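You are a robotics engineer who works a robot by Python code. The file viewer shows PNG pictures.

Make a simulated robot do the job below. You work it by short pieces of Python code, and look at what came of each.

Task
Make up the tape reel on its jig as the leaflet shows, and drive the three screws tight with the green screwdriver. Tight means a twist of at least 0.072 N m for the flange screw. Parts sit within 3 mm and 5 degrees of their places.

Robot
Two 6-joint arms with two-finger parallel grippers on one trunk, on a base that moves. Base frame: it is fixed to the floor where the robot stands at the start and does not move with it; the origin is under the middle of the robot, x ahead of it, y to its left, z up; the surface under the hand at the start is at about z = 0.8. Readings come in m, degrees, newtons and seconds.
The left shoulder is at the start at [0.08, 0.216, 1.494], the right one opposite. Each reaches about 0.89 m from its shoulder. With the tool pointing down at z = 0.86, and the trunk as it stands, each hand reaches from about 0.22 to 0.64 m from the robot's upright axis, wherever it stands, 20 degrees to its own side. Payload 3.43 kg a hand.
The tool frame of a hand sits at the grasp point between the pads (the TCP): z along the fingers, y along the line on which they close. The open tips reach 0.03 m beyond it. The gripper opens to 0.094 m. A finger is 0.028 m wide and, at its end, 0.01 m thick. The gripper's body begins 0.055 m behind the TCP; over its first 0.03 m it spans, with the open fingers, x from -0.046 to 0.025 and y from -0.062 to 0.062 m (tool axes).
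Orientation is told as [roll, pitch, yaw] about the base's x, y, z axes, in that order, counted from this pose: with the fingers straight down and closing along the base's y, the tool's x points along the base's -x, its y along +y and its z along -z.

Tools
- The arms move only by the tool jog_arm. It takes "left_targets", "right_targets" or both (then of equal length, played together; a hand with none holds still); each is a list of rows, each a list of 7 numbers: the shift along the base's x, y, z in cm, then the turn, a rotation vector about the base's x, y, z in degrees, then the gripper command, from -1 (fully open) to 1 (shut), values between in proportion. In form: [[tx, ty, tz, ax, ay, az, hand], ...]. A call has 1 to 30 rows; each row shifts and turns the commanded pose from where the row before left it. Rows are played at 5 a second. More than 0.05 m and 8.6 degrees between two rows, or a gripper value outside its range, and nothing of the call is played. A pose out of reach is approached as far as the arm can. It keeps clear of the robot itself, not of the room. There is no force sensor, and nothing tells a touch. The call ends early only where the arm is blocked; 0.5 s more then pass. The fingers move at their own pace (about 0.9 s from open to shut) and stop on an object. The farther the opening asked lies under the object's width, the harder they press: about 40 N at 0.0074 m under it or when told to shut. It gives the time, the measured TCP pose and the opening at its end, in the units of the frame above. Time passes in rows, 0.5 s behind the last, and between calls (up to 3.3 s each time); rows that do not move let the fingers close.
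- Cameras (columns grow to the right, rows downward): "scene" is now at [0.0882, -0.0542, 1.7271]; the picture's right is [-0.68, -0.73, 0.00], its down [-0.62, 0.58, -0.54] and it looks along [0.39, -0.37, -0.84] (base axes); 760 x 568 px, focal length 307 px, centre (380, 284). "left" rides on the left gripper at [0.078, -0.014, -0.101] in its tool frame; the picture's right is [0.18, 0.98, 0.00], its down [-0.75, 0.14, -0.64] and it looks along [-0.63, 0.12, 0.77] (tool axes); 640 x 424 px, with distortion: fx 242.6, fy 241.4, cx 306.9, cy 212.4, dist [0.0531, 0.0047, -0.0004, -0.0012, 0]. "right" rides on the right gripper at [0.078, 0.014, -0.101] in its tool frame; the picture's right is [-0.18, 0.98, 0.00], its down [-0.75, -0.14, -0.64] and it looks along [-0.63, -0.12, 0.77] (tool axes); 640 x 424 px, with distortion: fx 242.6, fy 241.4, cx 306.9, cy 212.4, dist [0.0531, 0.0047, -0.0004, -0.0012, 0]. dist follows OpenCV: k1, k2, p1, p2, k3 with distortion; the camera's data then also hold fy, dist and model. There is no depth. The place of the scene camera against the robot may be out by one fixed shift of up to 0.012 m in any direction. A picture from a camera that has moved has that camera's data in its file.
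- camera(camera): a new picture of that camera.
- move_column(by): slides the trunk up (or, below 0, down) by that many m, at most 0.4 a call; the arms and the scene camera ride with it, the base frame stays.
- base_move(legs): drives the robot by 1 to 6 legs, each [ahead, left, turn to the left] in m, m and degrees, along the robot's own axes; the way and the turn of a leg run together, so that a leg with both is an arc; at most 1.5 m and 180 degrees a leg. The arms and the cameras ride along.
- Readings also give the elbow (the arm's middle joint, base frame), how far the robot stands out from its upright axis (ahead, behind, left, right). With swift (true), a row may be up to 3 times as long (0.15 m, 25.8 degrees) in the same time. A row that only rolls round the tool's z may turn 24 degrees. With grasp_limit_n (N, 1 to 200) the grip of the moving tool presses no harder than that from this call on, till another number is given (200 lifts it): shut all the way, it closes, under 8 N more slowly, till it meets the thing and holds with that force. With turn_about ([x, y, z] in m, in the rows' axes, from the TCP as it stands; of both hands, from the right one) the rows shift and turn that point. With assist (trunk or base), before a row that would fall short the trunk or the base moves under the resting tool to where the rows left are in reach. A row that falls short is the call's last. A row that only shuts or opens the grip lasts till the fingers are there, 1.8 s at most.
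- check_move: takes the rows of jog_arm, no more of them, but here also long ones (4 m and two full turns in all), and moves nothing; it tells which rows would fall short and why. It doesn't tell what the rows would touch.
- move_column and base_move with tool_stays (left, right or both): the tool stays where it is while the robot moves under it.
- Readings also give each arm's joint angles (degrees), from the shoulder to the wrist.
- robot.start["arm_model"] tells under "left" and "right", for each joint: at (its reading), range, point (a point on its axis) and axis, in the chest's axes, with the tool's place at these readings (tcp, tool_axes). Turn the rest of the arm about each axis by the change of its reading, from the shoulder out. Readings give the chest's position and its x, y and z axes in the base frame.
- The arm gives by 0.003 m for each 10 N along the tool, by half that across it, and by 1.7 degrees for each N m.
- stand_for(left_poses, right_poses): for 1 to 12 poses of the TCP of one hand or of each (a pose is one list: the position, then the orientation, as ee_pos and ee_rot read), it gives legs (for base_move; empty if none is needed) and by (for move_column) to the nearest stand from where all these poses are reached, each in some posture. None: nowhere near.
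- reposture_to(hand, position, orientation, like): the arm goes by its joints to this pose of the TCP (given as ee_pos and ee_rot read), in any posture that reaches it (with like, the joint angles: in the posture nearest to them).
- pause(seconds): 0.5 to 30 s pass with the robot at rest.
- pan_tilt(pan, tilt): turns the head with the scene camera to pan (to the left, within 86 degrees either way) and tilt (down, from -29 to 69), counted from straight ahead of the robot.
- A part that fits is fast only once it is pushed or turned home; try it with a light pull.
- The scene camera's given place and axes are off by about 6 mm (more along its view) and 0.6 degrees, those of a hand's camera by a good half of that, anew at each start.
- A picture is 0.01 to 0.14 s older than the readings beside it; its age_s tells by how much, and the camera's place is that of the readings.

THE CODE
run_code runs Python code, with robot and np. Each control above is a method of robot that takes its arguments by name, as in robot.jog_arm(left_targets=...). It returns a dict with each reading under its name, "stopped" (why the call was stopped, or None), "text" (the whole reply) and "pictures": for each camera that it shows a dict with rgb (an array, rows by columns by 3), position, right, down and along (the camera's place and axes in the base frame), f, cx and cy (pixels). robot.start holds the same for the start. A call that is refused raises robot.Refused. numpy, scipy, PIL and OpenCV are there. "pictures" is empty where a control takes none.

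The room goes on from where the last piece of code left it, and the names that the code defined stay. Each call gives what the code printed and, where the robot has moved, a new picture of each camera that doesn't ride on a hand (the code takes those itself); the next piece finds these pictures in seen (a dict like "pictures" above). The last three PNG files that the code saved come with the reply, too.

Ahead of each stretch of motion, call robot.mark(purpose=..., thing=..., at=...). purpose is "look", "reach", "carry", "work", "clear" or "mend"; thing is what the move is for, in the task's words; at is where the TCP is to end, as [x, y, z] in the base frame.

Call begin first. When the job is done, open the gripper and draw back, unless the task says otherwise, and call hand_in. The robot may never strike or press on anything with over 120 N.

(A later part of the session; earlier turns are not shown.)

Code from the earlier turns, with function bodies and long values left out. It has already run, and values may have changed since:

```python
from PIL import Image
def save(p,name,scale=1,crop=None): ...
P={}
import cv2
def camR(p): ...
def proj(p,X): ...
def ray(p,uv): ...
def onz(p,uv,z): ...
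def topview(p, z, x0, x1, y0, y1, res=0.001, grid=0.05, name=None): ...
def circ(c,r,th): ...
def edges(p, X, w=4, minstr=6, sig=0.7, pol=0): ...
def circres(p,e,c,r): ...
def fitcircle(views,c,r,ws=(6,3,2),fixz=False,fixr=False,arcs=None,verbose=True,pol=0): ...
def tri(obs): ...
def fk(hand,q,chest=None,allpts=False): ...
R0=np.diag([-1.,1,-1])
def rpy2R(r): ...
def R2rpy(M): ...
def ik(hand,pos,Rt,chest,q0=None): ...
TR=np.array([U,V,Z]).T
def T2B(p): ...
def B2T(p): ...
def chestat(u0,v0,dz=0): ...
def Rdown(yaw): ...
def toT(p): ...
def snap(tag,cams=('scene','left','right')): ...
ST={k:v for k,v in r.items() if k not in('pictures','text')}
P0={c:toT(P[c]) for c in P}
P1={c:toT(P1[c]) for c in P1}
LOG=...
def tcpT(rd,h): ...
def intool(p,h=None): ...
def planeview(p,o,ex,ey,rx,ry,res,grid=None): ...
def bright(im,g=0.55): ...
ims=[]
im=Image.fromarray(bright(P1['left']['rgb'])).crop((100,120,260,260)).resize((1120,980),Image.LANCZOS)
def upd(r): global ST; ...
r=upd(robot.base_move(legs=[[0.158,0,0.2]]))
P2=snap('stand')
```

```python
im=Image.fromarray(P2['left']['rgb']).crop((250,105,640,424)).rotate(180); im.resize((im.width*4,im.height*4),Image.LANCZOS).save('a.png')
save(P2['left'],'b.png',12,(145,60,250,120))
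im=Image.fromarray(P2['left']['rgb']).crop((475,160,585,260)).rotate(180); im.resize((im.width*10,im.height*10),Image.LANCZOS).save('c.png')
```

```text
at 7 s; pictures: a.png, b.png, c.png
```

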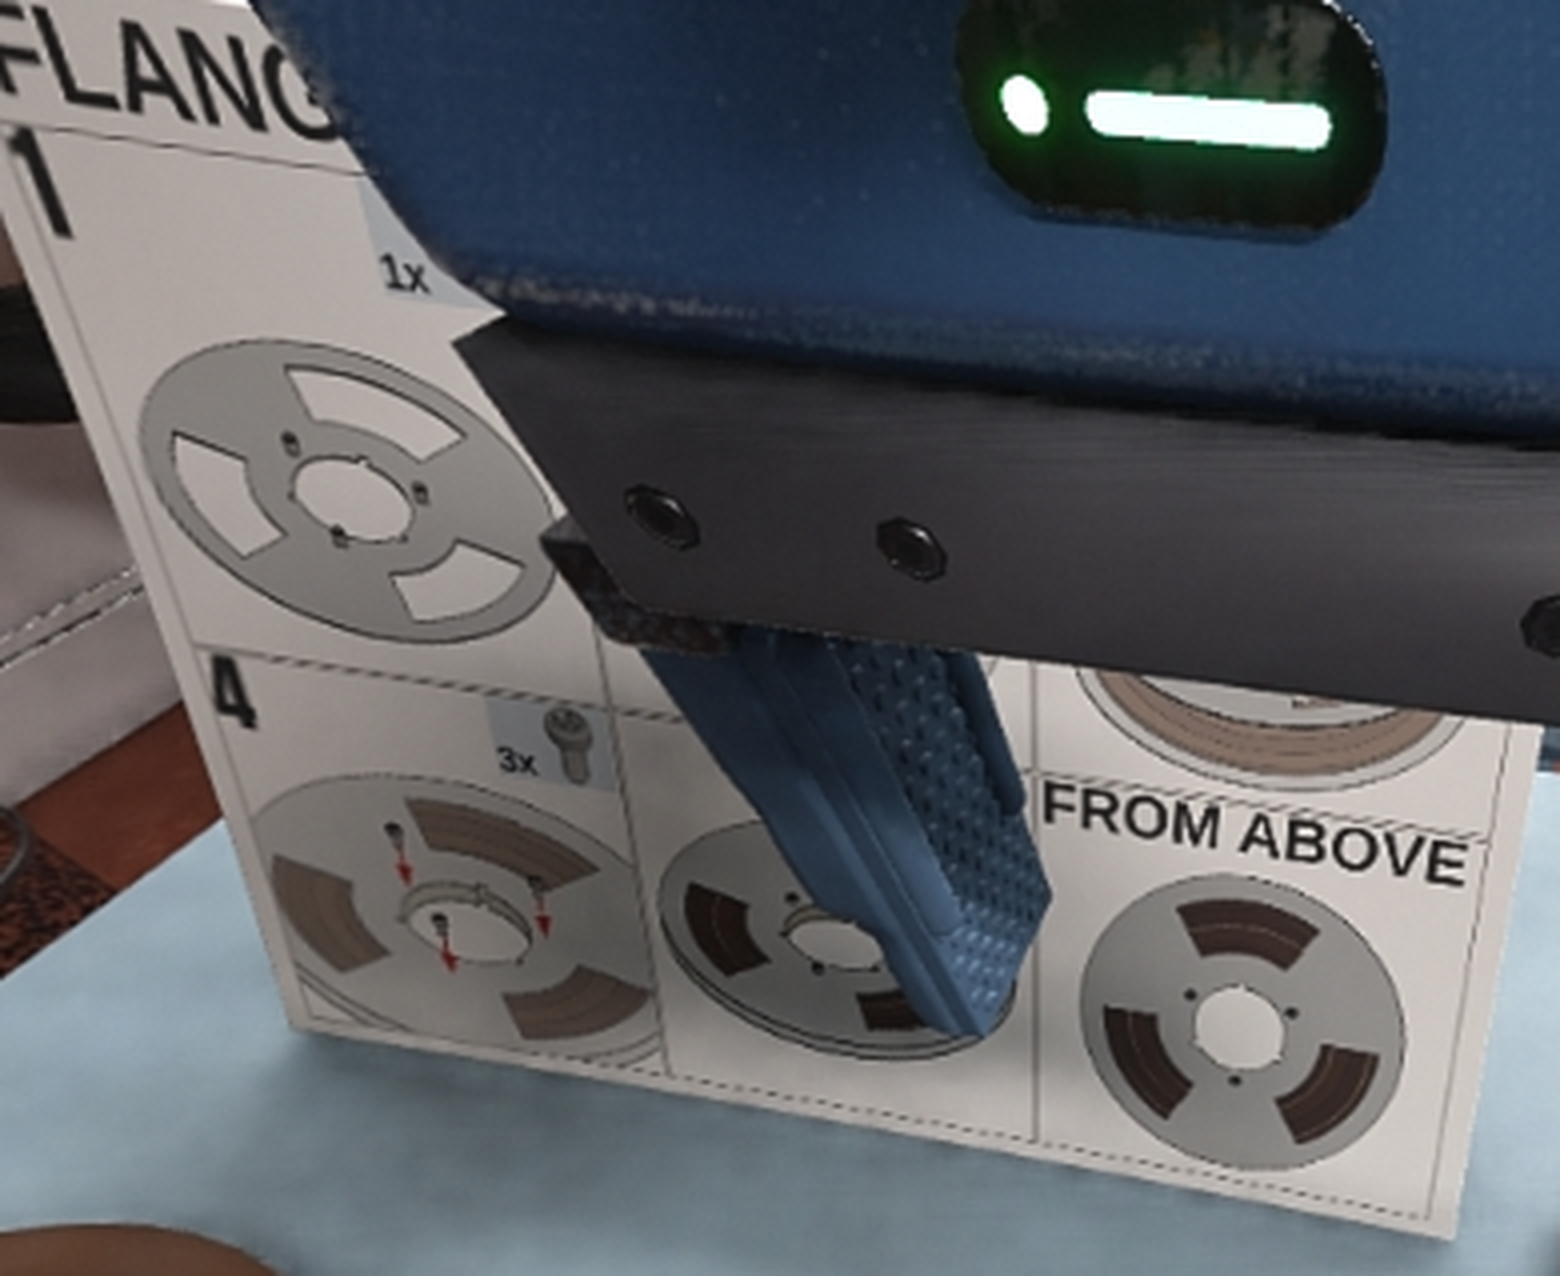

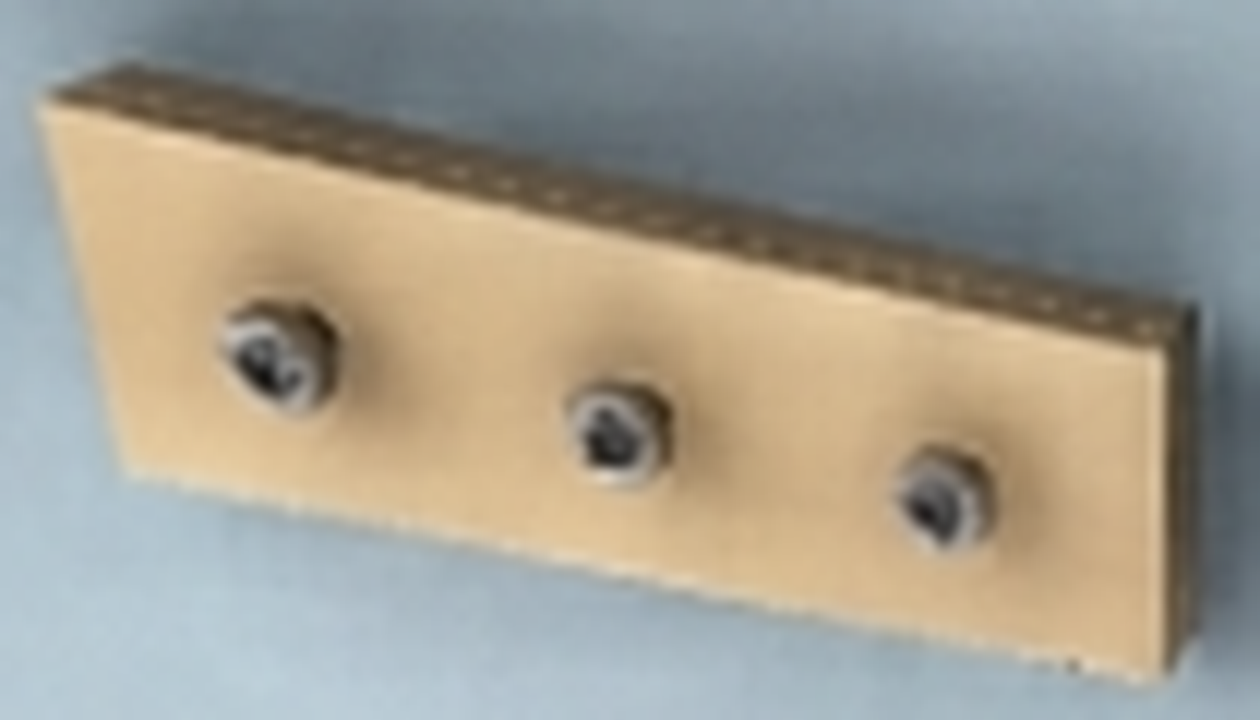

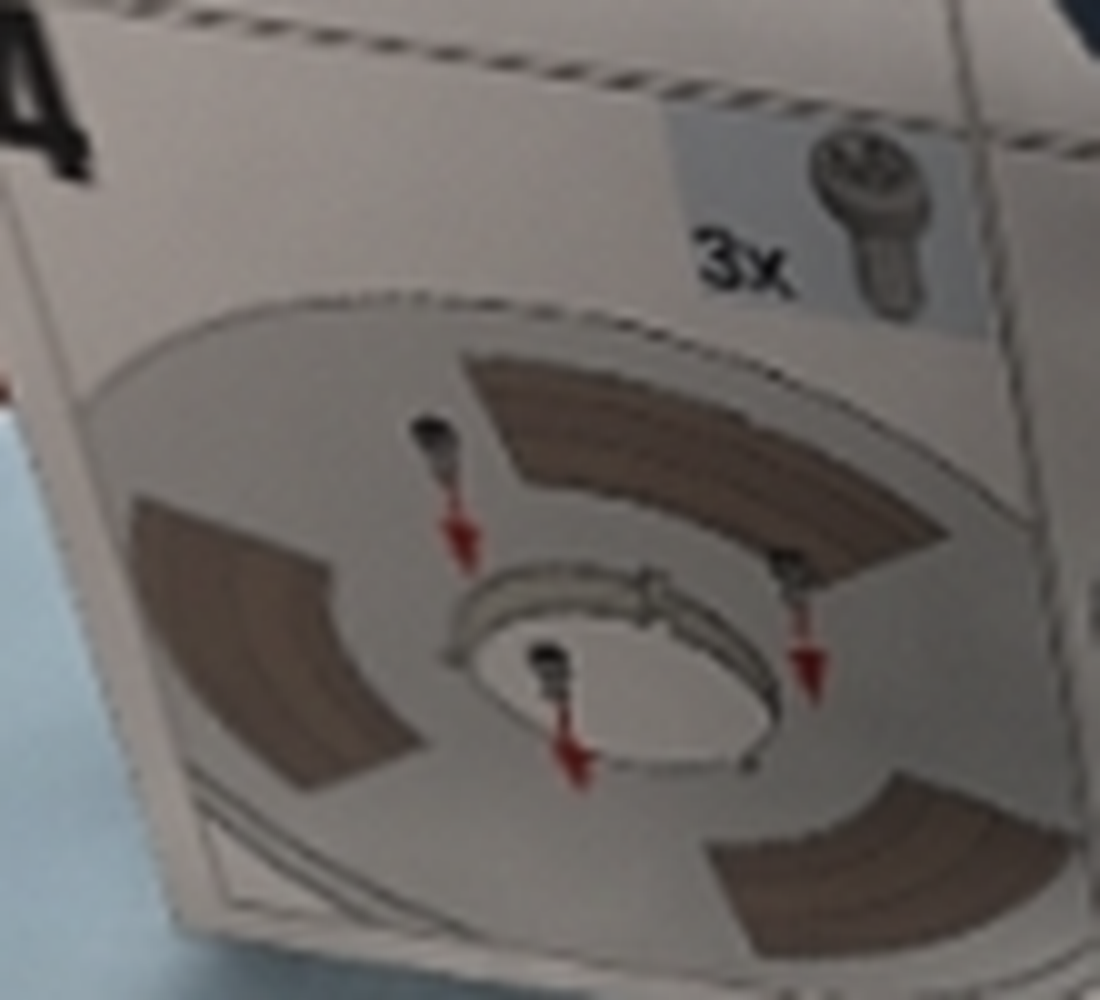

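```python
src=r'''
import numpy as np, cv2
from scipy.spatial.transform import Rotation as Rot
from scipy.ndimage import map_coordinates, gaussian_filter, spline_filter
def nomHE(h):
    s=1 if h=='left' else -1; a=np.radians(10.6)*s; b=np.radians(40)
    right=np.array([np.sin(a),np.cos(a),0]); fw=np.array([-np.cos(a),np.sin(a),0]); z=np.array([0,0,1.])
    along=fw*np.sin(b)+z*np.cos(b); down=fw*np.cos(b)-z*np.sin(b)
    return np.array([0.078,-0.0146*s,-0.101]),np.array([right,down,along])
def rv(v): return Rot.from_rotvec(v).as_matrix()
def setpose(p,pos,Rc):
    q=dict(p); q['position']=pos; q['right'],q['down'],q['along']=Rc; return q
def toolraw(p):
    t,Rc=nomHE(p['cam']); M=camR(p).T@Rc
    u,_,vt=np.linalg.svd(M); M=u@vt
    return p['position']-M@t,M
def toolpose(p,par):
    pos,M=toolraw(p)
    n=par.get('n_%s_%s'%(p['tag'],p['cam']))
    if n is not None: pos=pos+n[:3]; M=rv(n[3:])@M
    b=par.get('b_'+p['tag'])
    if b is not None: c=np.array([0.6,-0.4,0.8]); pos=rv(b[3:])@(pos-c)+c+b[:3]; M=rv(b[3:])@M
    return pos,M
def camtool(p,par):
    t,Rc=nomHE(p['cam']); d=par['he_'+p['cam']]
    return setpose(p,t+d[:3],Rc@rv(d[3:]).T)
def cam(p,par):
    if p['cam']=='scene':
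        d=par['he_scene']; pos=p['position']+d[:3]@camR(p); Rc=rv(d[3:])@camR(p)
        n=par.get('n_%s_scene'%p['tag'])
        if n is not None: pos=pos+n[:3]; Rc=Rc@rv(n[3:]).T
        b=par.get('b_'+p['tag'])
        if b is not None: c=np.array([0.6,-0.4,0.8]); pos=rv(b[3:])@(pos-c)+c+b[:3]; Rc=Rc@rv(b[3:]).T
        return setpose(p,pos,Rc)
    pos,M=toolpose(p,par); q=camtool(p,par)
    return setpose(p,pos+M@q['position'],camR(q)@M.T)
def arc(c,z,r,a0,a1,step,out=1):
    n=max(3,int(abs(a1-a0)/step)+1); th=np.radians(np.linspace(0,1,n)*(a1-a0)+a0)
    return arcth(c,z,r,th,out)
def arcth(c,z,r,th,out=1):
    e=np.stack([np.cos(th),np.sin(th),0*th],-1)
    return np.array([c[0],c[1],z])+r*e,np.stack([-e[:,1],e[:,0],0*th],-1),out*e
def line(a,b,n,nor=(0,0,0)):
    a=np.array(a,float);b=np.array(b,float); t=np.linspace(0,1,n)[:,None]
    return a+t*(b-a),np.tile((b-a)/np.linalg.norm(b-a),(n,1)),np.tile(np.array(nor,float),(n,1))
def cat(L): return tuple(np.vstack(x) for x in zip(*L))
def place(F,pose):
    # pose: u,v,z,ang[,tiltx,tilty]
    M=rv([0,0,pose[3]])
    if len(pose)>4: M=rv([pose[4],pose[5],0])@M
    return F[0]@M.T+pose[:3],F[1]@M.T,F[2]@M.T
def flange(g,bore):
    Ro,rwi,rwo,ha,rb,rh,Rh=g; L=[arcth((0,0),0,Ro,np.radians(np.arange(0,360,2.)))]
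    for k in (0,120,240):
        k=np.radians(k); th=k+np.linspace(-0.88,0.88,22)*ha
        L+=[arcth((0,0),0,rwi,th[::2],1),arcth((0,0),0,rwo,th,-1)]
        for s in(-1,1):
            a=k+s*ha; e=np.array([np.cos(a),np.sin(a),0]); L.append(line(e*(rwi+.004),e*(rwo-.004),12,(s*e[1],-s*e[0],0)))
        if bore:
            L.append(arcth((0,0),0,rb,k+np.radians(np.linspace(12,108,14)),-1))
            a=k+np.pi/3; L.append(arcth((rh*np.cos(a),rh*np.sin(a)),0,Rh,np.radians(np.arange(0,360,45.)),-1))
    return cat(L)
def pancake(g,gf):
    Rt,dz,Rhub,Rh=g; rb,rh=gf[4],gf[5]
    L=[arcth((0,0),-dz,Rt,np.radians(np.arange(0,360,2.))),arcth((0,0),0,Rhub,np.radians(np.arange(0,360,4.)),0)]
    for k in (0,120,240):
        k=np.radians(k); L.append(arcth((0,0),0,rb,k+np.radians(np.linspace(12,108,14)),0))
        a=k+np.pi/3; L.append(arcth((rh*np.cos(a),rh*np.sin(a)),0,Rh,np.radians(np.arange(0,360,30.)),0))
    return cat(L)
def fingers(op,zt=0.03,hw=0.014):
    L=[]
    for s in(-1,1):
        y=s*op/2
        L+=[line((-hw+.002,y,zt),(hw-.002,y,zt),12),line((-hw,y,0.014),(-hw,y,zt-.002),8),line((hw,y+s*.0008,zt),(hw,y+s*.003,zt),3)]
    return cat(L)
def prep(p):
    if 'sp' not in p:
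        im=gaussian_filter(p['rgb'].astype(np.float32),(0.6,0.6,0)); p['sp']=[spline_filter(im[...,k],3,output=np.float32) for k in range(3)]
    return p['sp']
def samp(p,q): return np.stack([map_coordinates(s,[q[...,1],q[...,0]],order=3,prefilter=False,mode='nearest') for s in prep(p)],-1)
def findedge(p,uv,n,w,minstr=7):
    s=np.arange(-w,w+.01,0.1); pts=uv[:,None,:]+s[None,:,None]*n[:,None,:]
    G=np.linalg.norm(samp(p,pts+0.5*n[:,None,:])-samp(p,pts-0.5*n[:,None,:]),axis=-1)
    i=G.argmax(1); return pts[np.arange(len(uv)),i],(G.max(1)>minstr)&(i>0)&(i<len(s)-1)
def boxmask(q,boxes,shape,grow=5):
    m=np.zeros(shape,np.uint8)
    for (x0,x1,y0,y1,z0,z1) in boxes:
        c=np.array([[x,y,z] for x in np.linspace(x0,x1,4) for y in np.linspace(y0,y1,6) for z in np.linspace(z0,z1,4)])
        uv=proj(q,c); uv=np.clip(uv[uv[:,0]>-5e3],-2000,2000); cv2.fillConvexPoly(m,cv2.convexHull(uv.astype(np.int32)),1)
    return cv2.dilate(m,np.ones((2*grow+1,2*grow+1),np.uint8))
def selfmask(p,par):
    H,W=p['rgb'].shape[:2]
    if p['cam']=='scene': m=np.zeros((H,W),np.uint8); m[432:]=1; return m
    h=p['rd'][p['cam']+'_opening']/2; q=camtool(p,par)
    m=boxmask(q,[(-.015,.015,s*h,s*(h+.01),-.05,.03) for s in(-1,1)]+[(-.015,.015,s*h,s*(h+.024),-.055,.003) for s in(-1,1)],(H,W),4)
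    poly=np.array([(100,222),(160,226),(490,266),(530,340),(580,424),(20,424),(80,280)] if p['cam']=='left' else [(108,275),(135,276),(490,228),(512,260),(510,330),(560,424),(40,424)])
    cv2.fillPoly(m,[poly],1); return m
def viewdraw(p,par,feats,name,scale=2,crop=None):
    im=cv2.resize(p['rgb'],None,fx=scale,fy=scale,interpolation=cv2.INTER_CUBIC)
    for f in feats:
        q=camtool(p,par) if f.get('tool') else cam(p,par)
        for u,v in proj(q,f['fn'](par,p)[0]):
            if abs(u)<2000 and abs(v)<2000: cv2.circle(im,(int(round((u+.5)*scale-.5)),int(round((v+.5)*scale-.5))),1,(0,255,0),-1)
    if crop: im=im[crop[1]*scale:crop[3]*scale,crop[0]*scale:crop[2]*scale]
    if name: Image.fromarray(im).save(name)
    return im
def measure(p,par,feats,w):
    out=[]; H,W=p['rgb'].shape[:2]; m=selfmask(p,par)
    if 'mask' in p: m=m|p['mask']
    for f in feats:
        q=camtool(p,par) if f.get('tool') else cam(p,par)
        X,T,N=f['fn'](par,p); uv=proj(q,X); t=proj(q,X+1e-4*T)-uv; t/=np.linalg.norm(t,axis=1,keepdims=True)+1e-12
        d=X-q['position']; d/=np.linalg.norm(d,axis=1,keepdims=True)
        ok=(uv[:,0]>4)&(uv[:,1]>4)&(uv[:,0]<W-5)&(uv[:,1]<H-5)&((d*N).sum(1)>-f.get('face',0.12))
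        if not f.get('tool') : ok[ok]&=m[uv[ok,1].astype(int),uv[ok,0].astype(int)]==0
        if 'vis' in f: ok&=f['vis'](par,p,X,q)
        idx=np.where(ok)[0]
        if len(idx)==0: continue
        n=np.stack([t[idx,1],-t[idx,0]],-1); e,g=findedge(p,uv[idx],n,w,f.get('minstr',7))
        if g.sum(): out.append((f,idx[g],e[g],n[g]))
    return out
def resid(p,par,ms):
    if not ms: return np.zeros(0)
    qc=cam(p,par); r=[]
    for f,idx,e,n in ms:
        q=camtool(p,par) if f.get('tool') else qc
        r.append(((proj(q,f['fn'](par,p)[0][idx])-e)*n).sum(1)*f.get('w',1))
    return np.concatenate(r)
def solve(views,par,prior,free,ws=(6,4,2.5,1.5,1.5),sig=0.8,verbose=True,iters=3):
    # views: list of (picture,feats); prior: name->(mean,sigma)
    par={k:np.array(v,float) for k,v in par.items()}
    ix=[(k,i) for k in free for i in range(len(par[k])) if np.broadcast_to(prior[k][1],par[k].shape)[i]>0]
    mu=np.array([np.broadcast_to(prior[k][0],par[k].shape)[i] for k,i in ix]); sg=np.array([np.broadcast_to(prior[k][1],par[k].shape)[i] for k,i in ix])
    for w in ws:
        MS=[measure(p,par,fs,w) for p,fs in views]
        for it in range(iters):
            x=np.array([par[k][i] for k,i in ix]); A=np.diag(1/sg**2); b=(mu-x)/sg**2; stats=[]
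            for (p,fs),ms in zip(views,MS):
                r=resid(p,par,ms)
                if len(r)==0: stats.append((0,0)); continue
                J=np.zeros((len(r),len(ix)))
                for j,(k,i) in enumerate(ix):
                    if k[:2]=='n_' and k!='n_%s_%s'%(p['tag'],p['cam']): continue
                    if k[:2]=='b_' and k!='b_'+p['tag']: continue
                    if k[:3]=='he_' and k!='he_'+p['cam']: continue
                    par[k][i]+=1e-6; J[:,j]=(resid(p,par,ms)-r)/1e-6; par[k][i]-=1e-6
                wt=1/(1+(r/max(0.3,w/4))**2)/sig**2
                A+=J.T@(J*wt[:,None]); b-=J.T@(r*wt); stats.append((len(r),np.median(abs(r))))
            dx=np.linalg.solve(A,b)
            for j,(k,i) in enumerate(ix): par[k][i]+=dx[j]
    sd=np.sqrt(np.diag(np.linalg.inv(A))); SD={k:np.zeros(len(par[k])) for k in free}
    for j,(k,i) in enumerate(ix): SD[k][i]=sd[j]
    if verbose:
        print(' '.join('%s/%s:%d,%.2f'%(p['tag'],p['cam'][0],*s) for (p,_),s in zip(views,stats)))
        for k in free:
            if verbose==2 or k[:2] not in('n_',): print(k,np.round(par[k]*1000,2).tolist(),'+-',np.round(SD[k]*1000,2).tolist())
    return par
'''
open('fw.py','w').write(src); exec(src)
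d2r=np.pi/180
PAR=dict(he_left=np.zeros(6),he_right=np.zeros(6),he_scene=np.zeros(6),
  gF=np.array([0.1335,0.068,0.113,30*d2r,0.0381,0.0492,0.003]),gP=np.array([0.123,0.002,0.057,0.0045]),
  LF=np.array([0.634,-0.393,0.818,0]),UF=np.array([0.636,-0.705,0.823,-40*d2r]),PC=np.array([0.631,-0.083,0.832,25*d2r]),SP=np.array([0.84,0.034]),fg=np.array([0.03,0.014]))
PRI=dict(he_left=(0,[.0035]*3+[.35*d2r]*3),he_right=(0,[.0035]*3+[.35*d2r]*3),he_scene=(0,[.009]*3+[.6*d2r]*3),fg=(PAR['fg'].copy(),[0.0003,0.0002]))
for k in('gF','gP','LF','UF','PC','SP'): PRI[k]=(PAR[k].copy(),0.05)
fFing=dict(fn=lambda par,p:fingers(p['rd'][p['cam']+'_opening'],*par['fg']),tool=True,w=1.0)
fLF=dict(fn=lambda par,p:place(flange(par['gF'],False),par['LF']))
fUF=dict(fn=lambda par,p:place(flange(par['gF'],True),par['UF']))
fPC=dict(fn=lambda par,p:place(pancake(par['gP'],par['gF']),par['PC']))
fSP=dict(fn=lambda par,p:arcth(par['LF'],par['SP'][0],par['SP'][1],np.radians(np.arange(0,360,6.)),0),minstr=4)
PAR=solve([(P1['left'],[fFing]),(P2['left'],[fFing]),(P0['left'],[fFing]),(P1['right'],[fFing]),(P2['right'],[fFing]),(P0['right'],[fFing])],PAR,PRI,['he_left','he_right'],ws=(9,6,4,2,1.5))
a=viewdraw(P2['left'],PAR,[fFing],None,4,(150,120,450,230)); b=viewdraw(P2['right'],PAR,[fFing],None,4,(150,130,450,240))
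Image.fromarray(np.vstack([a,b])).save('a.png')
viewdraw(P1['left'],PAR,[fLF,fUF,fPC,fSP],'b.png',2);
```

```text
mid/l:44,0.17 stand/l:44,0.18 start/l:45,0.17 mid/r:46,0.20 stand/r:46,0.18 start/r:43,0.25
he_left [-3.95, -1.62, 1.39, -1.32, -1.01, 4.59] +- [0.71, 0.86, 0.48, 4.76, 5.69, 3.1]
he_right [-0.42, 2.27, 3.42, 2.83, 1.51, -4.43] +- [0.71, 0.87, 0.5, 4.65, 5.69, 3.46]
at 7 s; pictures: a.png, b.png
```

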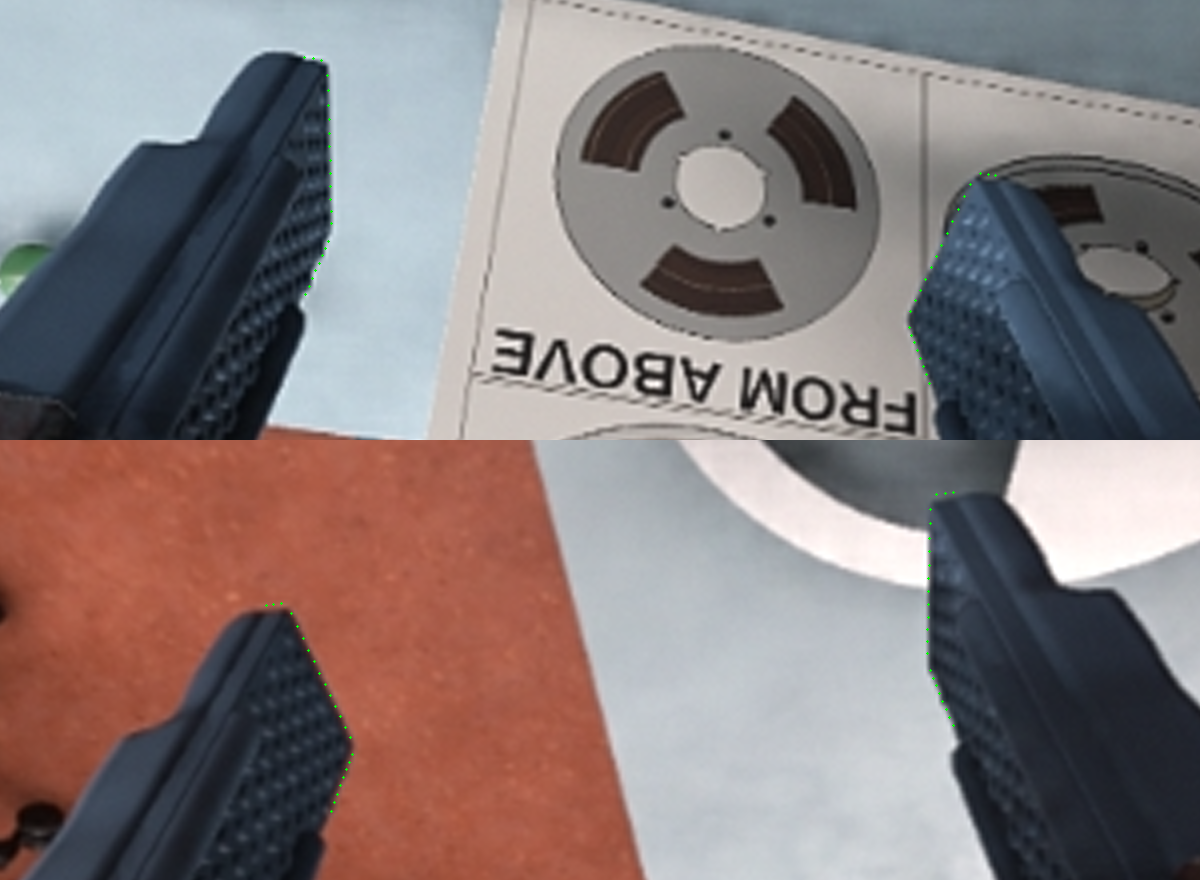

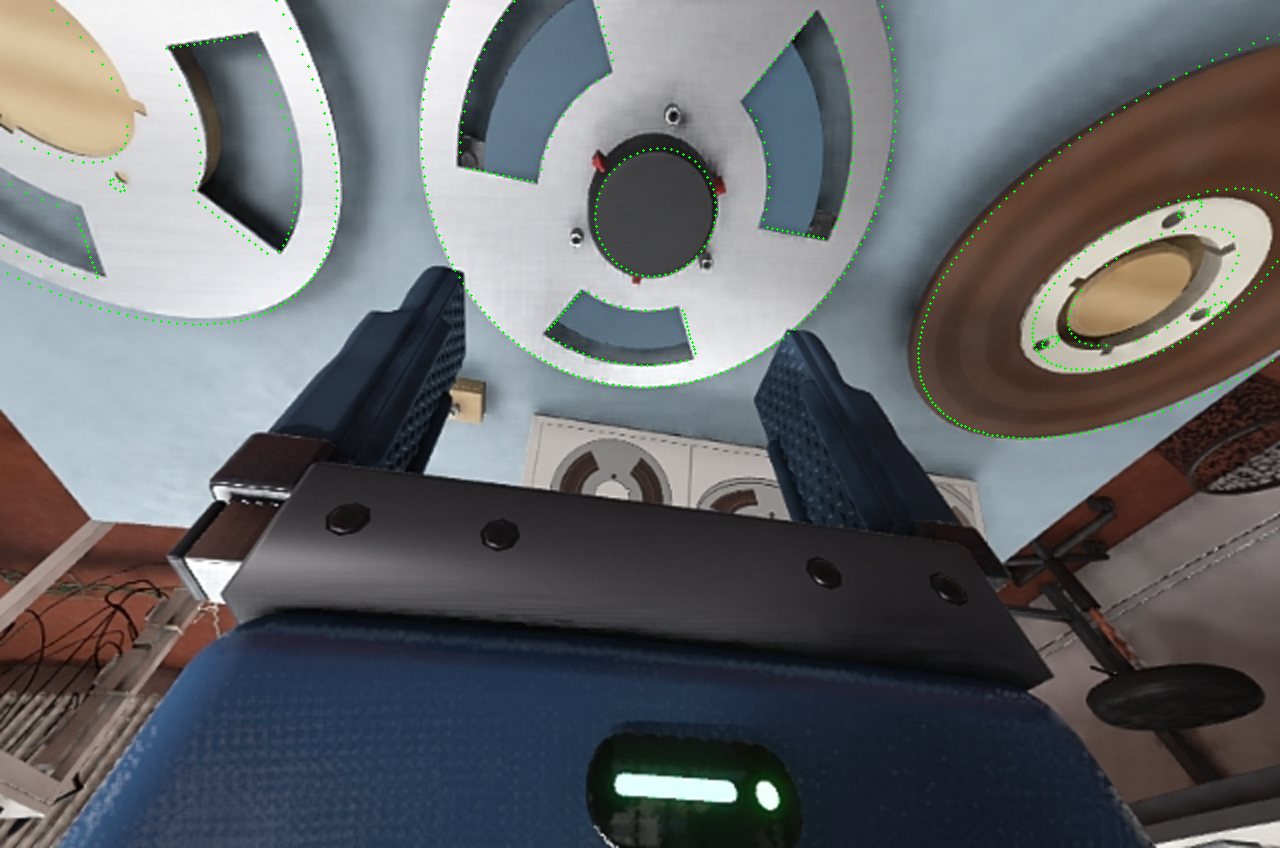

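```python
def chestT(rd): return B2T(rd['chest position']), TR.T@np.array(rd['chest axes']).T
def armmask(p,par):
    H,W=p['rgb'].shape[:2]; m=np.zeros((H,W),np.uint8); q=cam(p,par); rd=p['rd']
    for h in('left','right'):
        if h==p['cam']: continue
        pos,M,pts=fk(h,rd[h+'_joint angles'],chestT(rd),True)
        segs=[(pts[0],pts[1],.11),(pts[1],pts[3],.075),(pts[3],pts[5],.062),(pts[5],pos-0.08*M[:,2],.055),(pos-0.1*M[:,2],pos+M@[0.085,0,-0.105],.035),(pos+M@[-.01,-.055,-.07],pos+M@[-.01,.055,-.07],.04)]
        op=rd[h+'_opening']/2+.008
        segs+=[(pos+M@[0,s*op,-.05],pos+M@[0,s*op,.025],.019) for s in(-1,1)]
        for a,b,r in segs:
            for t in np.linspace(0,1,25):
                X=a+t*(b-a); z=(X-q['position'])@q['along']
                if z>0.03:
                    u,v=proj(q,X); d=np.linalg.norm(X-q['position'])
                    if abs(u)<2000 and abs(v)<2000: cv2.circle(m,(int(u),int(v)),int(q['f']*r/z*(d/z)**0.5)+1,1,-1)
    return m
def reg(p,sn=0.0006,sr=0.1):
    k='n_%s_%s'%(p['tag'],p['cam']); PAR.setdefault(k,np.zeros(6)); PRI[k]=(0,[sn]*3+[sr*d2r]*3)
    p['mask']=armmask(p,PAR); return k
for t in('start','mid'): PAR['b_'+t]=np.zeros(6); PRI['b_'+t]=(0,[.004,.004,.0005,.05*d2r,.05*d2r,.3*d2r])
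NK=[reg(p) for p in LOG]
P0['scene']['mask'][:,460:]=1; P0['scene']['mask'][360:]=1
PAR['PC'][:3]=[0.634,-0.08,0.829]
OBJ=[fLF,fUF,fPC,fSP]
views=[(p,OBJ+([fFing] if p['cam']!='scene' else [])) for p in LOG]
import time; t0=time.time()
PAR['he_scene'][:3]=camR(P2['scene'])@np.array([-0.016,-0.003,0])
PAR=solve(views,PAR,PRI,['he_left','he_right','he_scene','gF','gP','LF','UF','PC','SP','b_start','b_mid']+NK,ws=(7,5,4,2.5,1.5,1.5),iters=2,verbose=2)
print(time.time()-t0)
viewdraw(P1['left'],PAR,OBJ,'a.png',2,(0,0,640,240));viewdraw(P2['scene'],PAR,OBJ,'b.png',4,(220,300,540,420));viewdraw(P0['right'],PAR,OBJ,'c.png',2,(0,0,640,260));
```

```text
start/s:280,0.10 mid/s:593,0.10 start/l:161,0.10 mid/l:603,0.10 start/r:388,0.10 mid/r:256,0.10 stand/s:494,0.10 stand/l:135,0.10 stand/r:200,0.10
he_left [-3.81, -1.62, 1.62, 1.15, -5.97, 0.16] +- [0.32, 0.28, 0.25, 1.54, 2.22, 1.53]
he_right [-0.78, 3.56, 3.5, 9.73, 3.58, -0.44] +- [0.28, 0.25, 0.23, 1.35, 1.81, 1.57]
he_scene [2.69, 10.15, 4.97, 4.23, -3.34, -2.58] +- [2.0, 3.08, 1.27, 3.2, 2.17, 1.71]
gF [133.6, 67.97, 113.74, 521.95, 38.03, 48.02, -3.03] +- [0.23, 0.16, 0.2, 0.94, 0.11, 0.18, 0.21]
gP [122.07, 2.63, 57.1, 4.35] +- [0.26, 0.29, 0.13, 0.13]
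LF [636.33, -393.87, 817.07, -0.07] +- [0.65, 0.64, 0.73, 1.96]
UF [636.45, -704.09, 818.77, -698.32] +- [0.61, 0.53, 0.71, 1.82]
PC [636.1, -83.81, 828.38, 435.9] +- [0.94, 1.01, 0.73, 4.4]
SP [833.39, 37.28] +- [0.99, 0.22]
b_start [-0.06, -0.81, -0.09, -0.15, -0.15, -1.61] +- [0.98, 1.01, 0.43, 0.81, 0.83, 2.34]
b_mid [-0.26, 0.79, 0.02, -0.02, -0.08, -0.78] +- [0.74, 0.69, 0.39, 0.76, 0.83, 1.52]
n_start_scene [-0.09, 0.2, -0.04, 1.47, 0.71, 0.82] +- [0.58, 0.58, 0.59, 1.35, 1.18, 1.6]
n_mid_scene [0.03, -0.12, 0.02, -0.88, -0.54, -0.53] +- [0.57, 0.58, 0.55, 1.21, 1.17, 1.37]
n_start_left [0.0, 0.09, 0.1, -0.04, -0.35, 0.19] +- [0.53, 0.55, 0.55, 1.59, 1.57, 1.62]
n_mid_left [0.08, -0.07, 0.01, -0.06, -0.18, 0.46] +- [0.51, 0.51, 0.42, 1.39, 1.55, 1.35]
n_start_right [0.09, -0.31, -0.19, -1.04, -0.23, -0.61] +- [0.52, 0.54, 0.45, 1.37, 1.51, 1.58]
n_mid_right [-0.12, 0.2, 0.01, 0.23, 0.16, 0.2] +- [0.52, 0.52, 0.47, 1.36, 1.5, 1.39]
n_stand_scene [0.1, -0.05, -0.03, -0.26, -0.56, -0.39] +- [0.57, 0.57, 0.55, 1.22, 1.19, 1.38]
n_stand_left [-0.13, 0.11, -0.18, -0.12, 0.08, -0.01] +- [0.52, 0.52, 0.51, 1.55, 1.65, 1.43]
n_stand_right [0.03, -0.07, 0.3, -0.16, -0.11, 0.32] +- [0.53, 0.52, 0.47, 1.48, 1.6, 1.51]
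7.832571506500244
at 7 s; pictures: a.png, b.png, c.png
```

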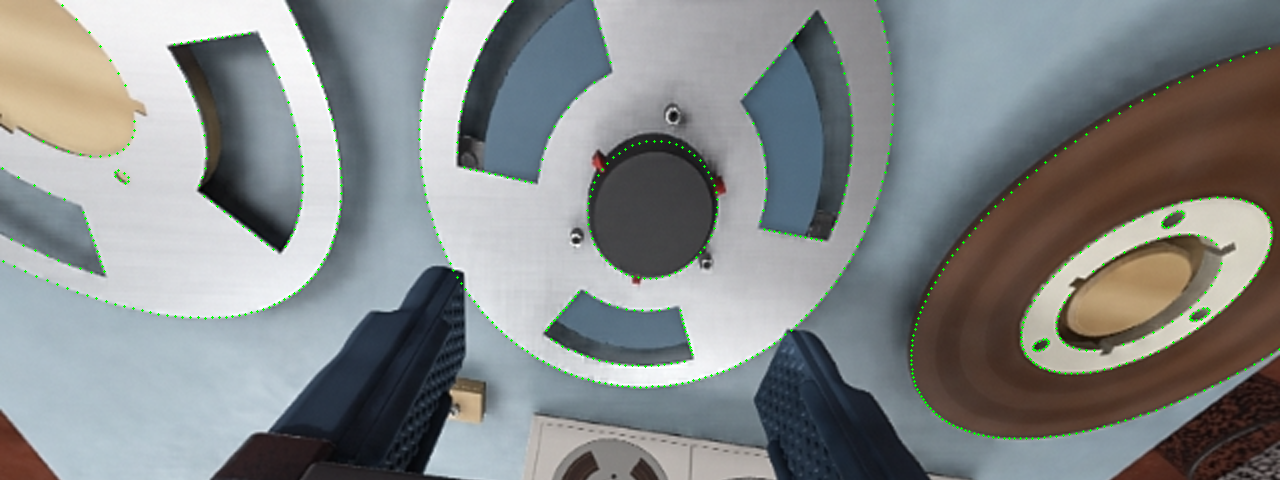

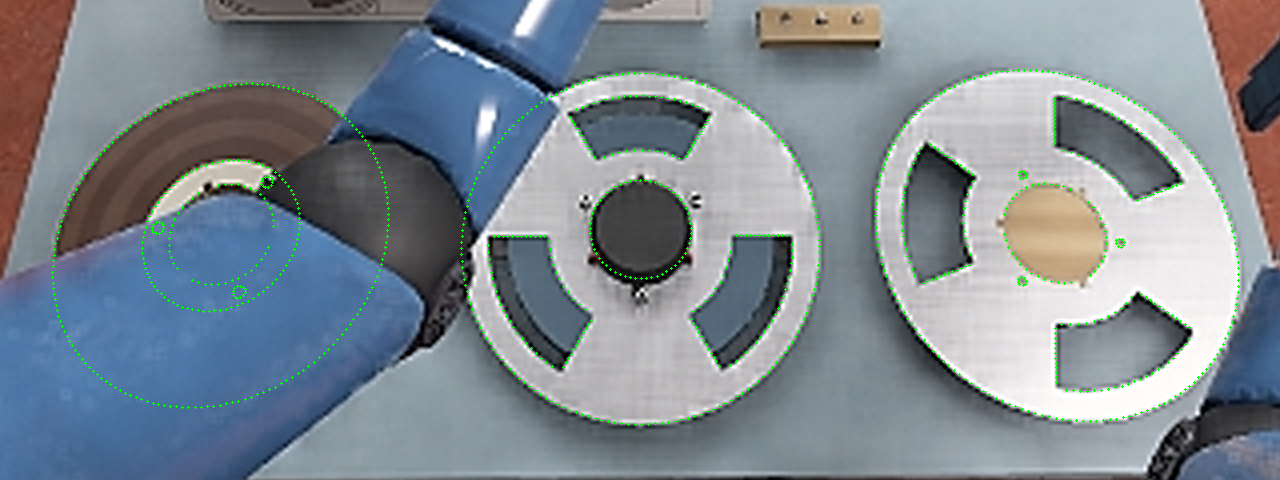

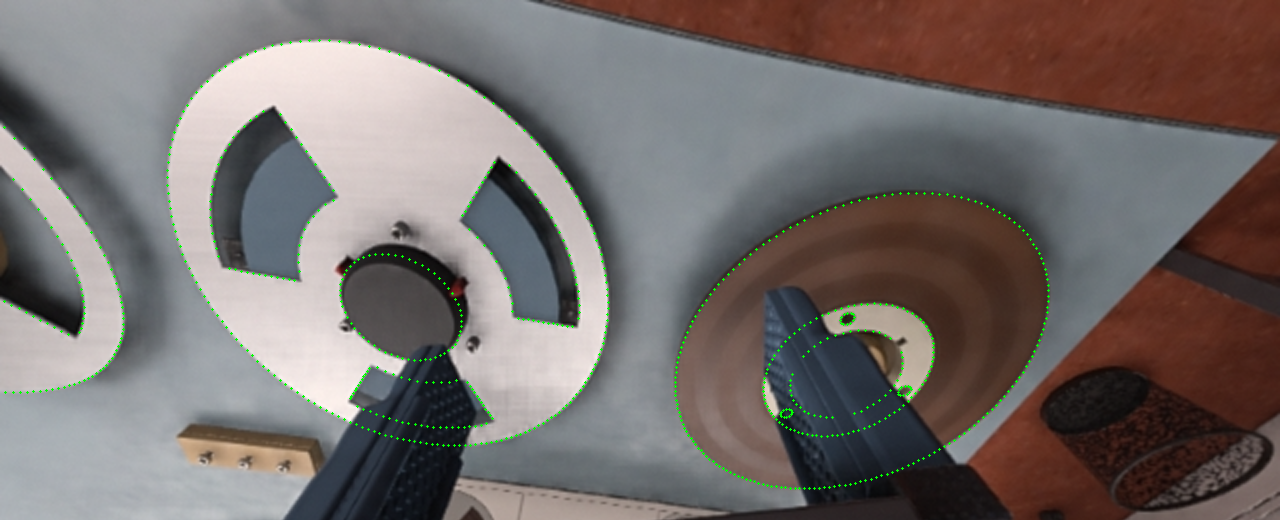

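```python
src2=r'''
def Rz(a): return rv([0,0,np.radians(a)])
def Rx(a): return rv([np.radians(a),0,0])
def Ry(a): return rv([0,np.radians(a),0])
def Rtool(xdir,tilt=0):
    # fingers down, tool x (camera side) toward azimuth xdir (table frame); tilt>0: tips lean away from the camera side
    return Rz(xdir-180)@R0@Ry(-tilt)
def ease(n,kind='s'):
    t=np.arange(1,n+1)/n
    if kind=='s': return 0.5*(3*t**2-2*t**3)+0.5*(0.5-0.5*np.cos(np.pi*t))
    if kind=='out': return np.sin(t*np.pi/2)
    if kind=='in': return 1-np.cos(t*np.pi/2)
    return t
def slerp(A,B,s): return rv(Rot.from_matrix(B@A.T).as_rotvec()*s)@A
def seg(a,b,n,kind='s',via=None):
    out=[]
    for s in ease(n,kind):
        if via is None: p=a[0]+(b[0]-a[0])*s
        else:
            C=[np.array(a[0])]+[np.array(v,float) for v in via]+[np.array(b[0])]
            while len(C)>1: C=[C[i]*(1-s)+C[i+1]*s for i in range(len(C)-1)]
            p=C[0]
        out.append((p,slerp(a[1],b[1],s)))
    return out
def gcmd(op): return float(np.clip(1-2*op/0.094,-1,1))
def mkrows(h,poses,g):
    p,M=CMD[h]; rows=[]
    g=[GRIP[h]]*len(poses) if g is None else (list(g) if np.ndim(g) else [g]*len(poses))
    for (q,N),gi in zip(poses,g):
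        rows.append([*(TR@(q-p)*100),*np.degrees(TR@Rot.from_matrix(N@M.T).as_rotvec()),float(gi)]); p,M=q,N
    return [[float(x) for x in r] for r in rows]
def go(left=None,right=None,gl=None,gr=None,check=False,quiet=False,**kw):
    a={}
    if left is not None: a['left_targets']=mkrows('left',left,gl)
    if right is not None: a['right_targets']=mkrows('right',right,gr)
    if check:
        print('max step',[(np.round(max(np.linalg.norm(r[:3]) for r in v),2),np.round(max(np.linalg.norm(r[3:6]) for r in v),2),len(v)) for v in a.values()])
        print(robot.check_move(**a)['text']); return
    r=upd(robot.jog_arm(**a,**kw))
    for h,ps in(('left',left),('right',right)):
        if ps is not None: CMD[h]=(ps[-1][0].copy(),ps[-1][1].copy()); GRIP[h]=a[h+'_targets'][-1][6]
    if r['stopped']: print('STOPPED',r['stopped'],r['text'])
    if not quiet:
        for h in('left','right'):
            p,M=tcpT(r,h); print(h,'t',r['time'],'read-cmd mm',np.round((p-CMD[h][0])*1000,1),'deg',np.round(np.degrees(Rot.from_matrix(M@CMD[h][1].T).as_rotvec()),2),'open',r[h+'_opening'],'q',r[h+'_joint angles'])
    return r
def err(Pk):
    for h in('left','right'):
        if h in Pk:
            p,M=toolpose(Pk[h],PAR); print(h,'pos',np.round(p*1000,2),'cam-cmd mm',np.round((p-CMD[h][0])*1000,2),'deg',np.round(np.degrees(Rot.from_matrix(M@CMD[h][1].T).as_rotvec()),2))
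def mark(purpose,thing,at): robot.mark(purpose=purpose,thing=thing,at=[float(x) for x in np.round(T2B(at),4)])
def rimpose(c,az,Rr,ztip,gap,tilt=3):
    # open hand as a V-block on a rim of radius Rr at azimuth az; gap>0: clear of it
    M=Rtool(az,tilt); e=Rz(az)[:,0]
    corner=np.array([c[0],c[1],ztip])+e*(np.sqrt(Rr**2-0.0469**2)+gap)
    return corner-M@np.array([-0.014,0,0.03]),M
def iks(h,poses,dz=0):
    ch=chestT(ST); ch=(ch[0]+[0,0,dz],ch[1]); q=ST[h+'_joint angles']
    for p,M in poses:
        q,e=ik(h,p,M,ch,q); print(h,np.round(p,3),np.round(q).astype(int),round(e,3))
'''
open('fw2.py','w').write(src2); exec(src2)
CMD={h:toolraw(P2[h]) for h in('left','right')}; GRIP={'left':-1,'right':-1}
print(CMD)
print(np.round(Rtool(90,10),3))
PCc=PAR['PC'][:2].copy(); JG=PAR['LF'][:2].copy(); UFc=PAR['UF'][:2].copy()
iks('left',[rimpose(PCc,85,.122,.875,.015),rimpose(PCc,85,.122,.819,0),rimpose(JG,60,.122,.819,0),rimpose(UFc,70,.1335,.813,0),rimpose(JG,110,.1335,.825,0)])
iks('right',[rimpose(PCc,-95,.122,.875,.015),rimpose(PCc,-95,.122,.819,0),rimpose(JG,-120,.122,.819,0),rimpose(UFc,-110,.1335,.813,0),rimpose(JG,-70,.1335,.825,0)])
Lh=rimpose(PCc,85,.122,.875,.018); Rh_=rimpose(PCc,-95,.122,.875,.018)
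pl=seg(CMD['left'],Lh,22,via=[[0.66,-0.1,1.02]]); pr=seg(CMD['right'],Rh_,22,via=[[0.63,-0.4,1.0]])
go(pl,pr,check=True)
```

```text
{'left': (array([ 0.78645886, -0.41656088,  1.02894872]), array([[-0.99999404, -0.00165445, -0.00302891],
       [-0.00165124,  0.99999807, -0.00106021],
       [ 0.00303066, -0.0010552 , -0.99999485]])), 'right': (array([ 0.65501421, -0.83257986,  1.0267682 ]), array([[-9.99980097e-01,  4.66910868e-03, -4.24326290e-03],
       [ 4.66857592e-03,  9.99989093e-01,  1.35450283e-04],
       [ 4.24384905e-03,  1.15637592e-04, -9.99990988e-01]]))}
[[-0.     1.     0.   ]
 [ 0.985  0.    -0.174]
 [-0.174  0.    -0.985]]
left [0.649 0.059 0.904] [  37    9    0   83    2  -93 -131] 0.0
left [0.647 0.044 0.848] [  35    9    0   72    2  -83 -130] 0.0
left [ 0.7   -0.283  0.848] [ -14    8    0   73    3  -82 -106] 0.0
left [ 0.685 -0.572  0.842] [-46  44   0  12   3 -52 -65] 0.063
left [ 0.588 -0.262  0.854] [-15  40   0   2   4 -84 -58] 0.862
right [ 0.624 -0.226  0.904] [-51  21   0  66   2 -84 -35] 0.0
right [ 0.625 -0.212  0.848] [-52  27   0  45   2 -69 -34] 0.0
right [ 0.572 -0.505  0.848] [-20 -13   0  96   2 -80 -40] 0.0
right [ 0.588 -0.836  0.842] [  42    2    0   79    3  -82 -113] 0.0
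right [ 0.684 -0.526  0.854] [ -11    4    0   79    3  -84 -100] 0.0
max step [(np.float64(3.73), np.float64(6.62), 22), (np.float64(4.61), np.float64(5.94), 22)]
every row is in reach
at 7 s; pictures: scene
```

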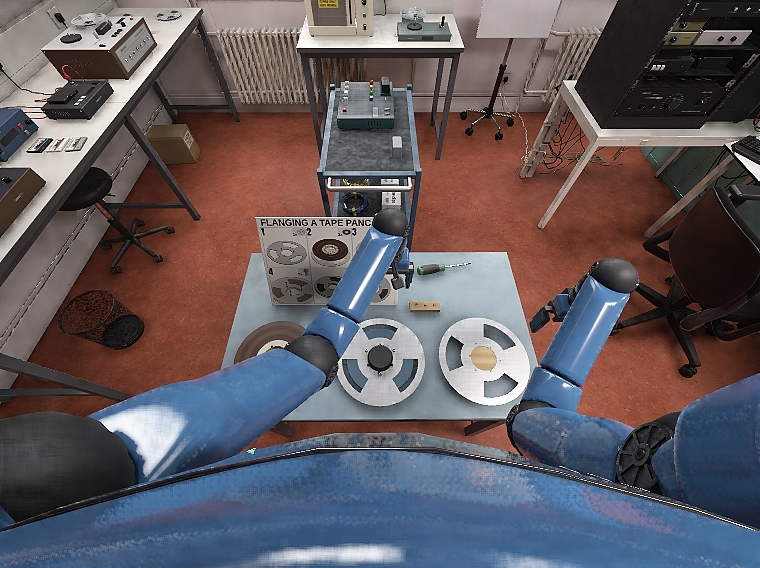

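```python
mark('reach','the tape pancake',rimpose(PCc,-95,.122,.819,0)[0])
r=go(pl,pr)
P3=snap('pc_hover'); err(P3)
for p in P3.values(): NK.append(reg(p,0.0003,0.05))
a=viewdraw(P3['left'],PAR,OBJ,'a.png',2,(0,0,640,300)); b=viewdraw(P3['right'],PAR,OBJ,'b.png',2,(0,0,640,300))
save(P3['scene'],'s.png',3,(190,190,550,440))
```

```text
left t 11.4 read-cmd mm [-1.6 -0.5 -0. ] deg [-0.2   0.02 -0.2 ] open 0.0938 q [36.9, 8.9, 0.0, 82.1, 2.4, -93.1, -131.8]
right t 11.4 read-cmd mm [-2.  -0.1  1.8] deg [0.01 0.1  0.41] open 0.0939 q [-50.3, 20.0, 0.0, 66.9, 1.8, -84.4, -35.3]
left pos [646.13  61.43 904.29] cam-cmd mm [-2.71 -0.38  0.06] deg [-0.18  0.03  0.  ]
right pos [ 621.31 -229.53  905.83] cam-cmd mm [-2.05 -0.09  1.6 ] deg [-0.04  0.11  0.26]
at 11 s; pictures: scene, a.png, b.png, s.png
```

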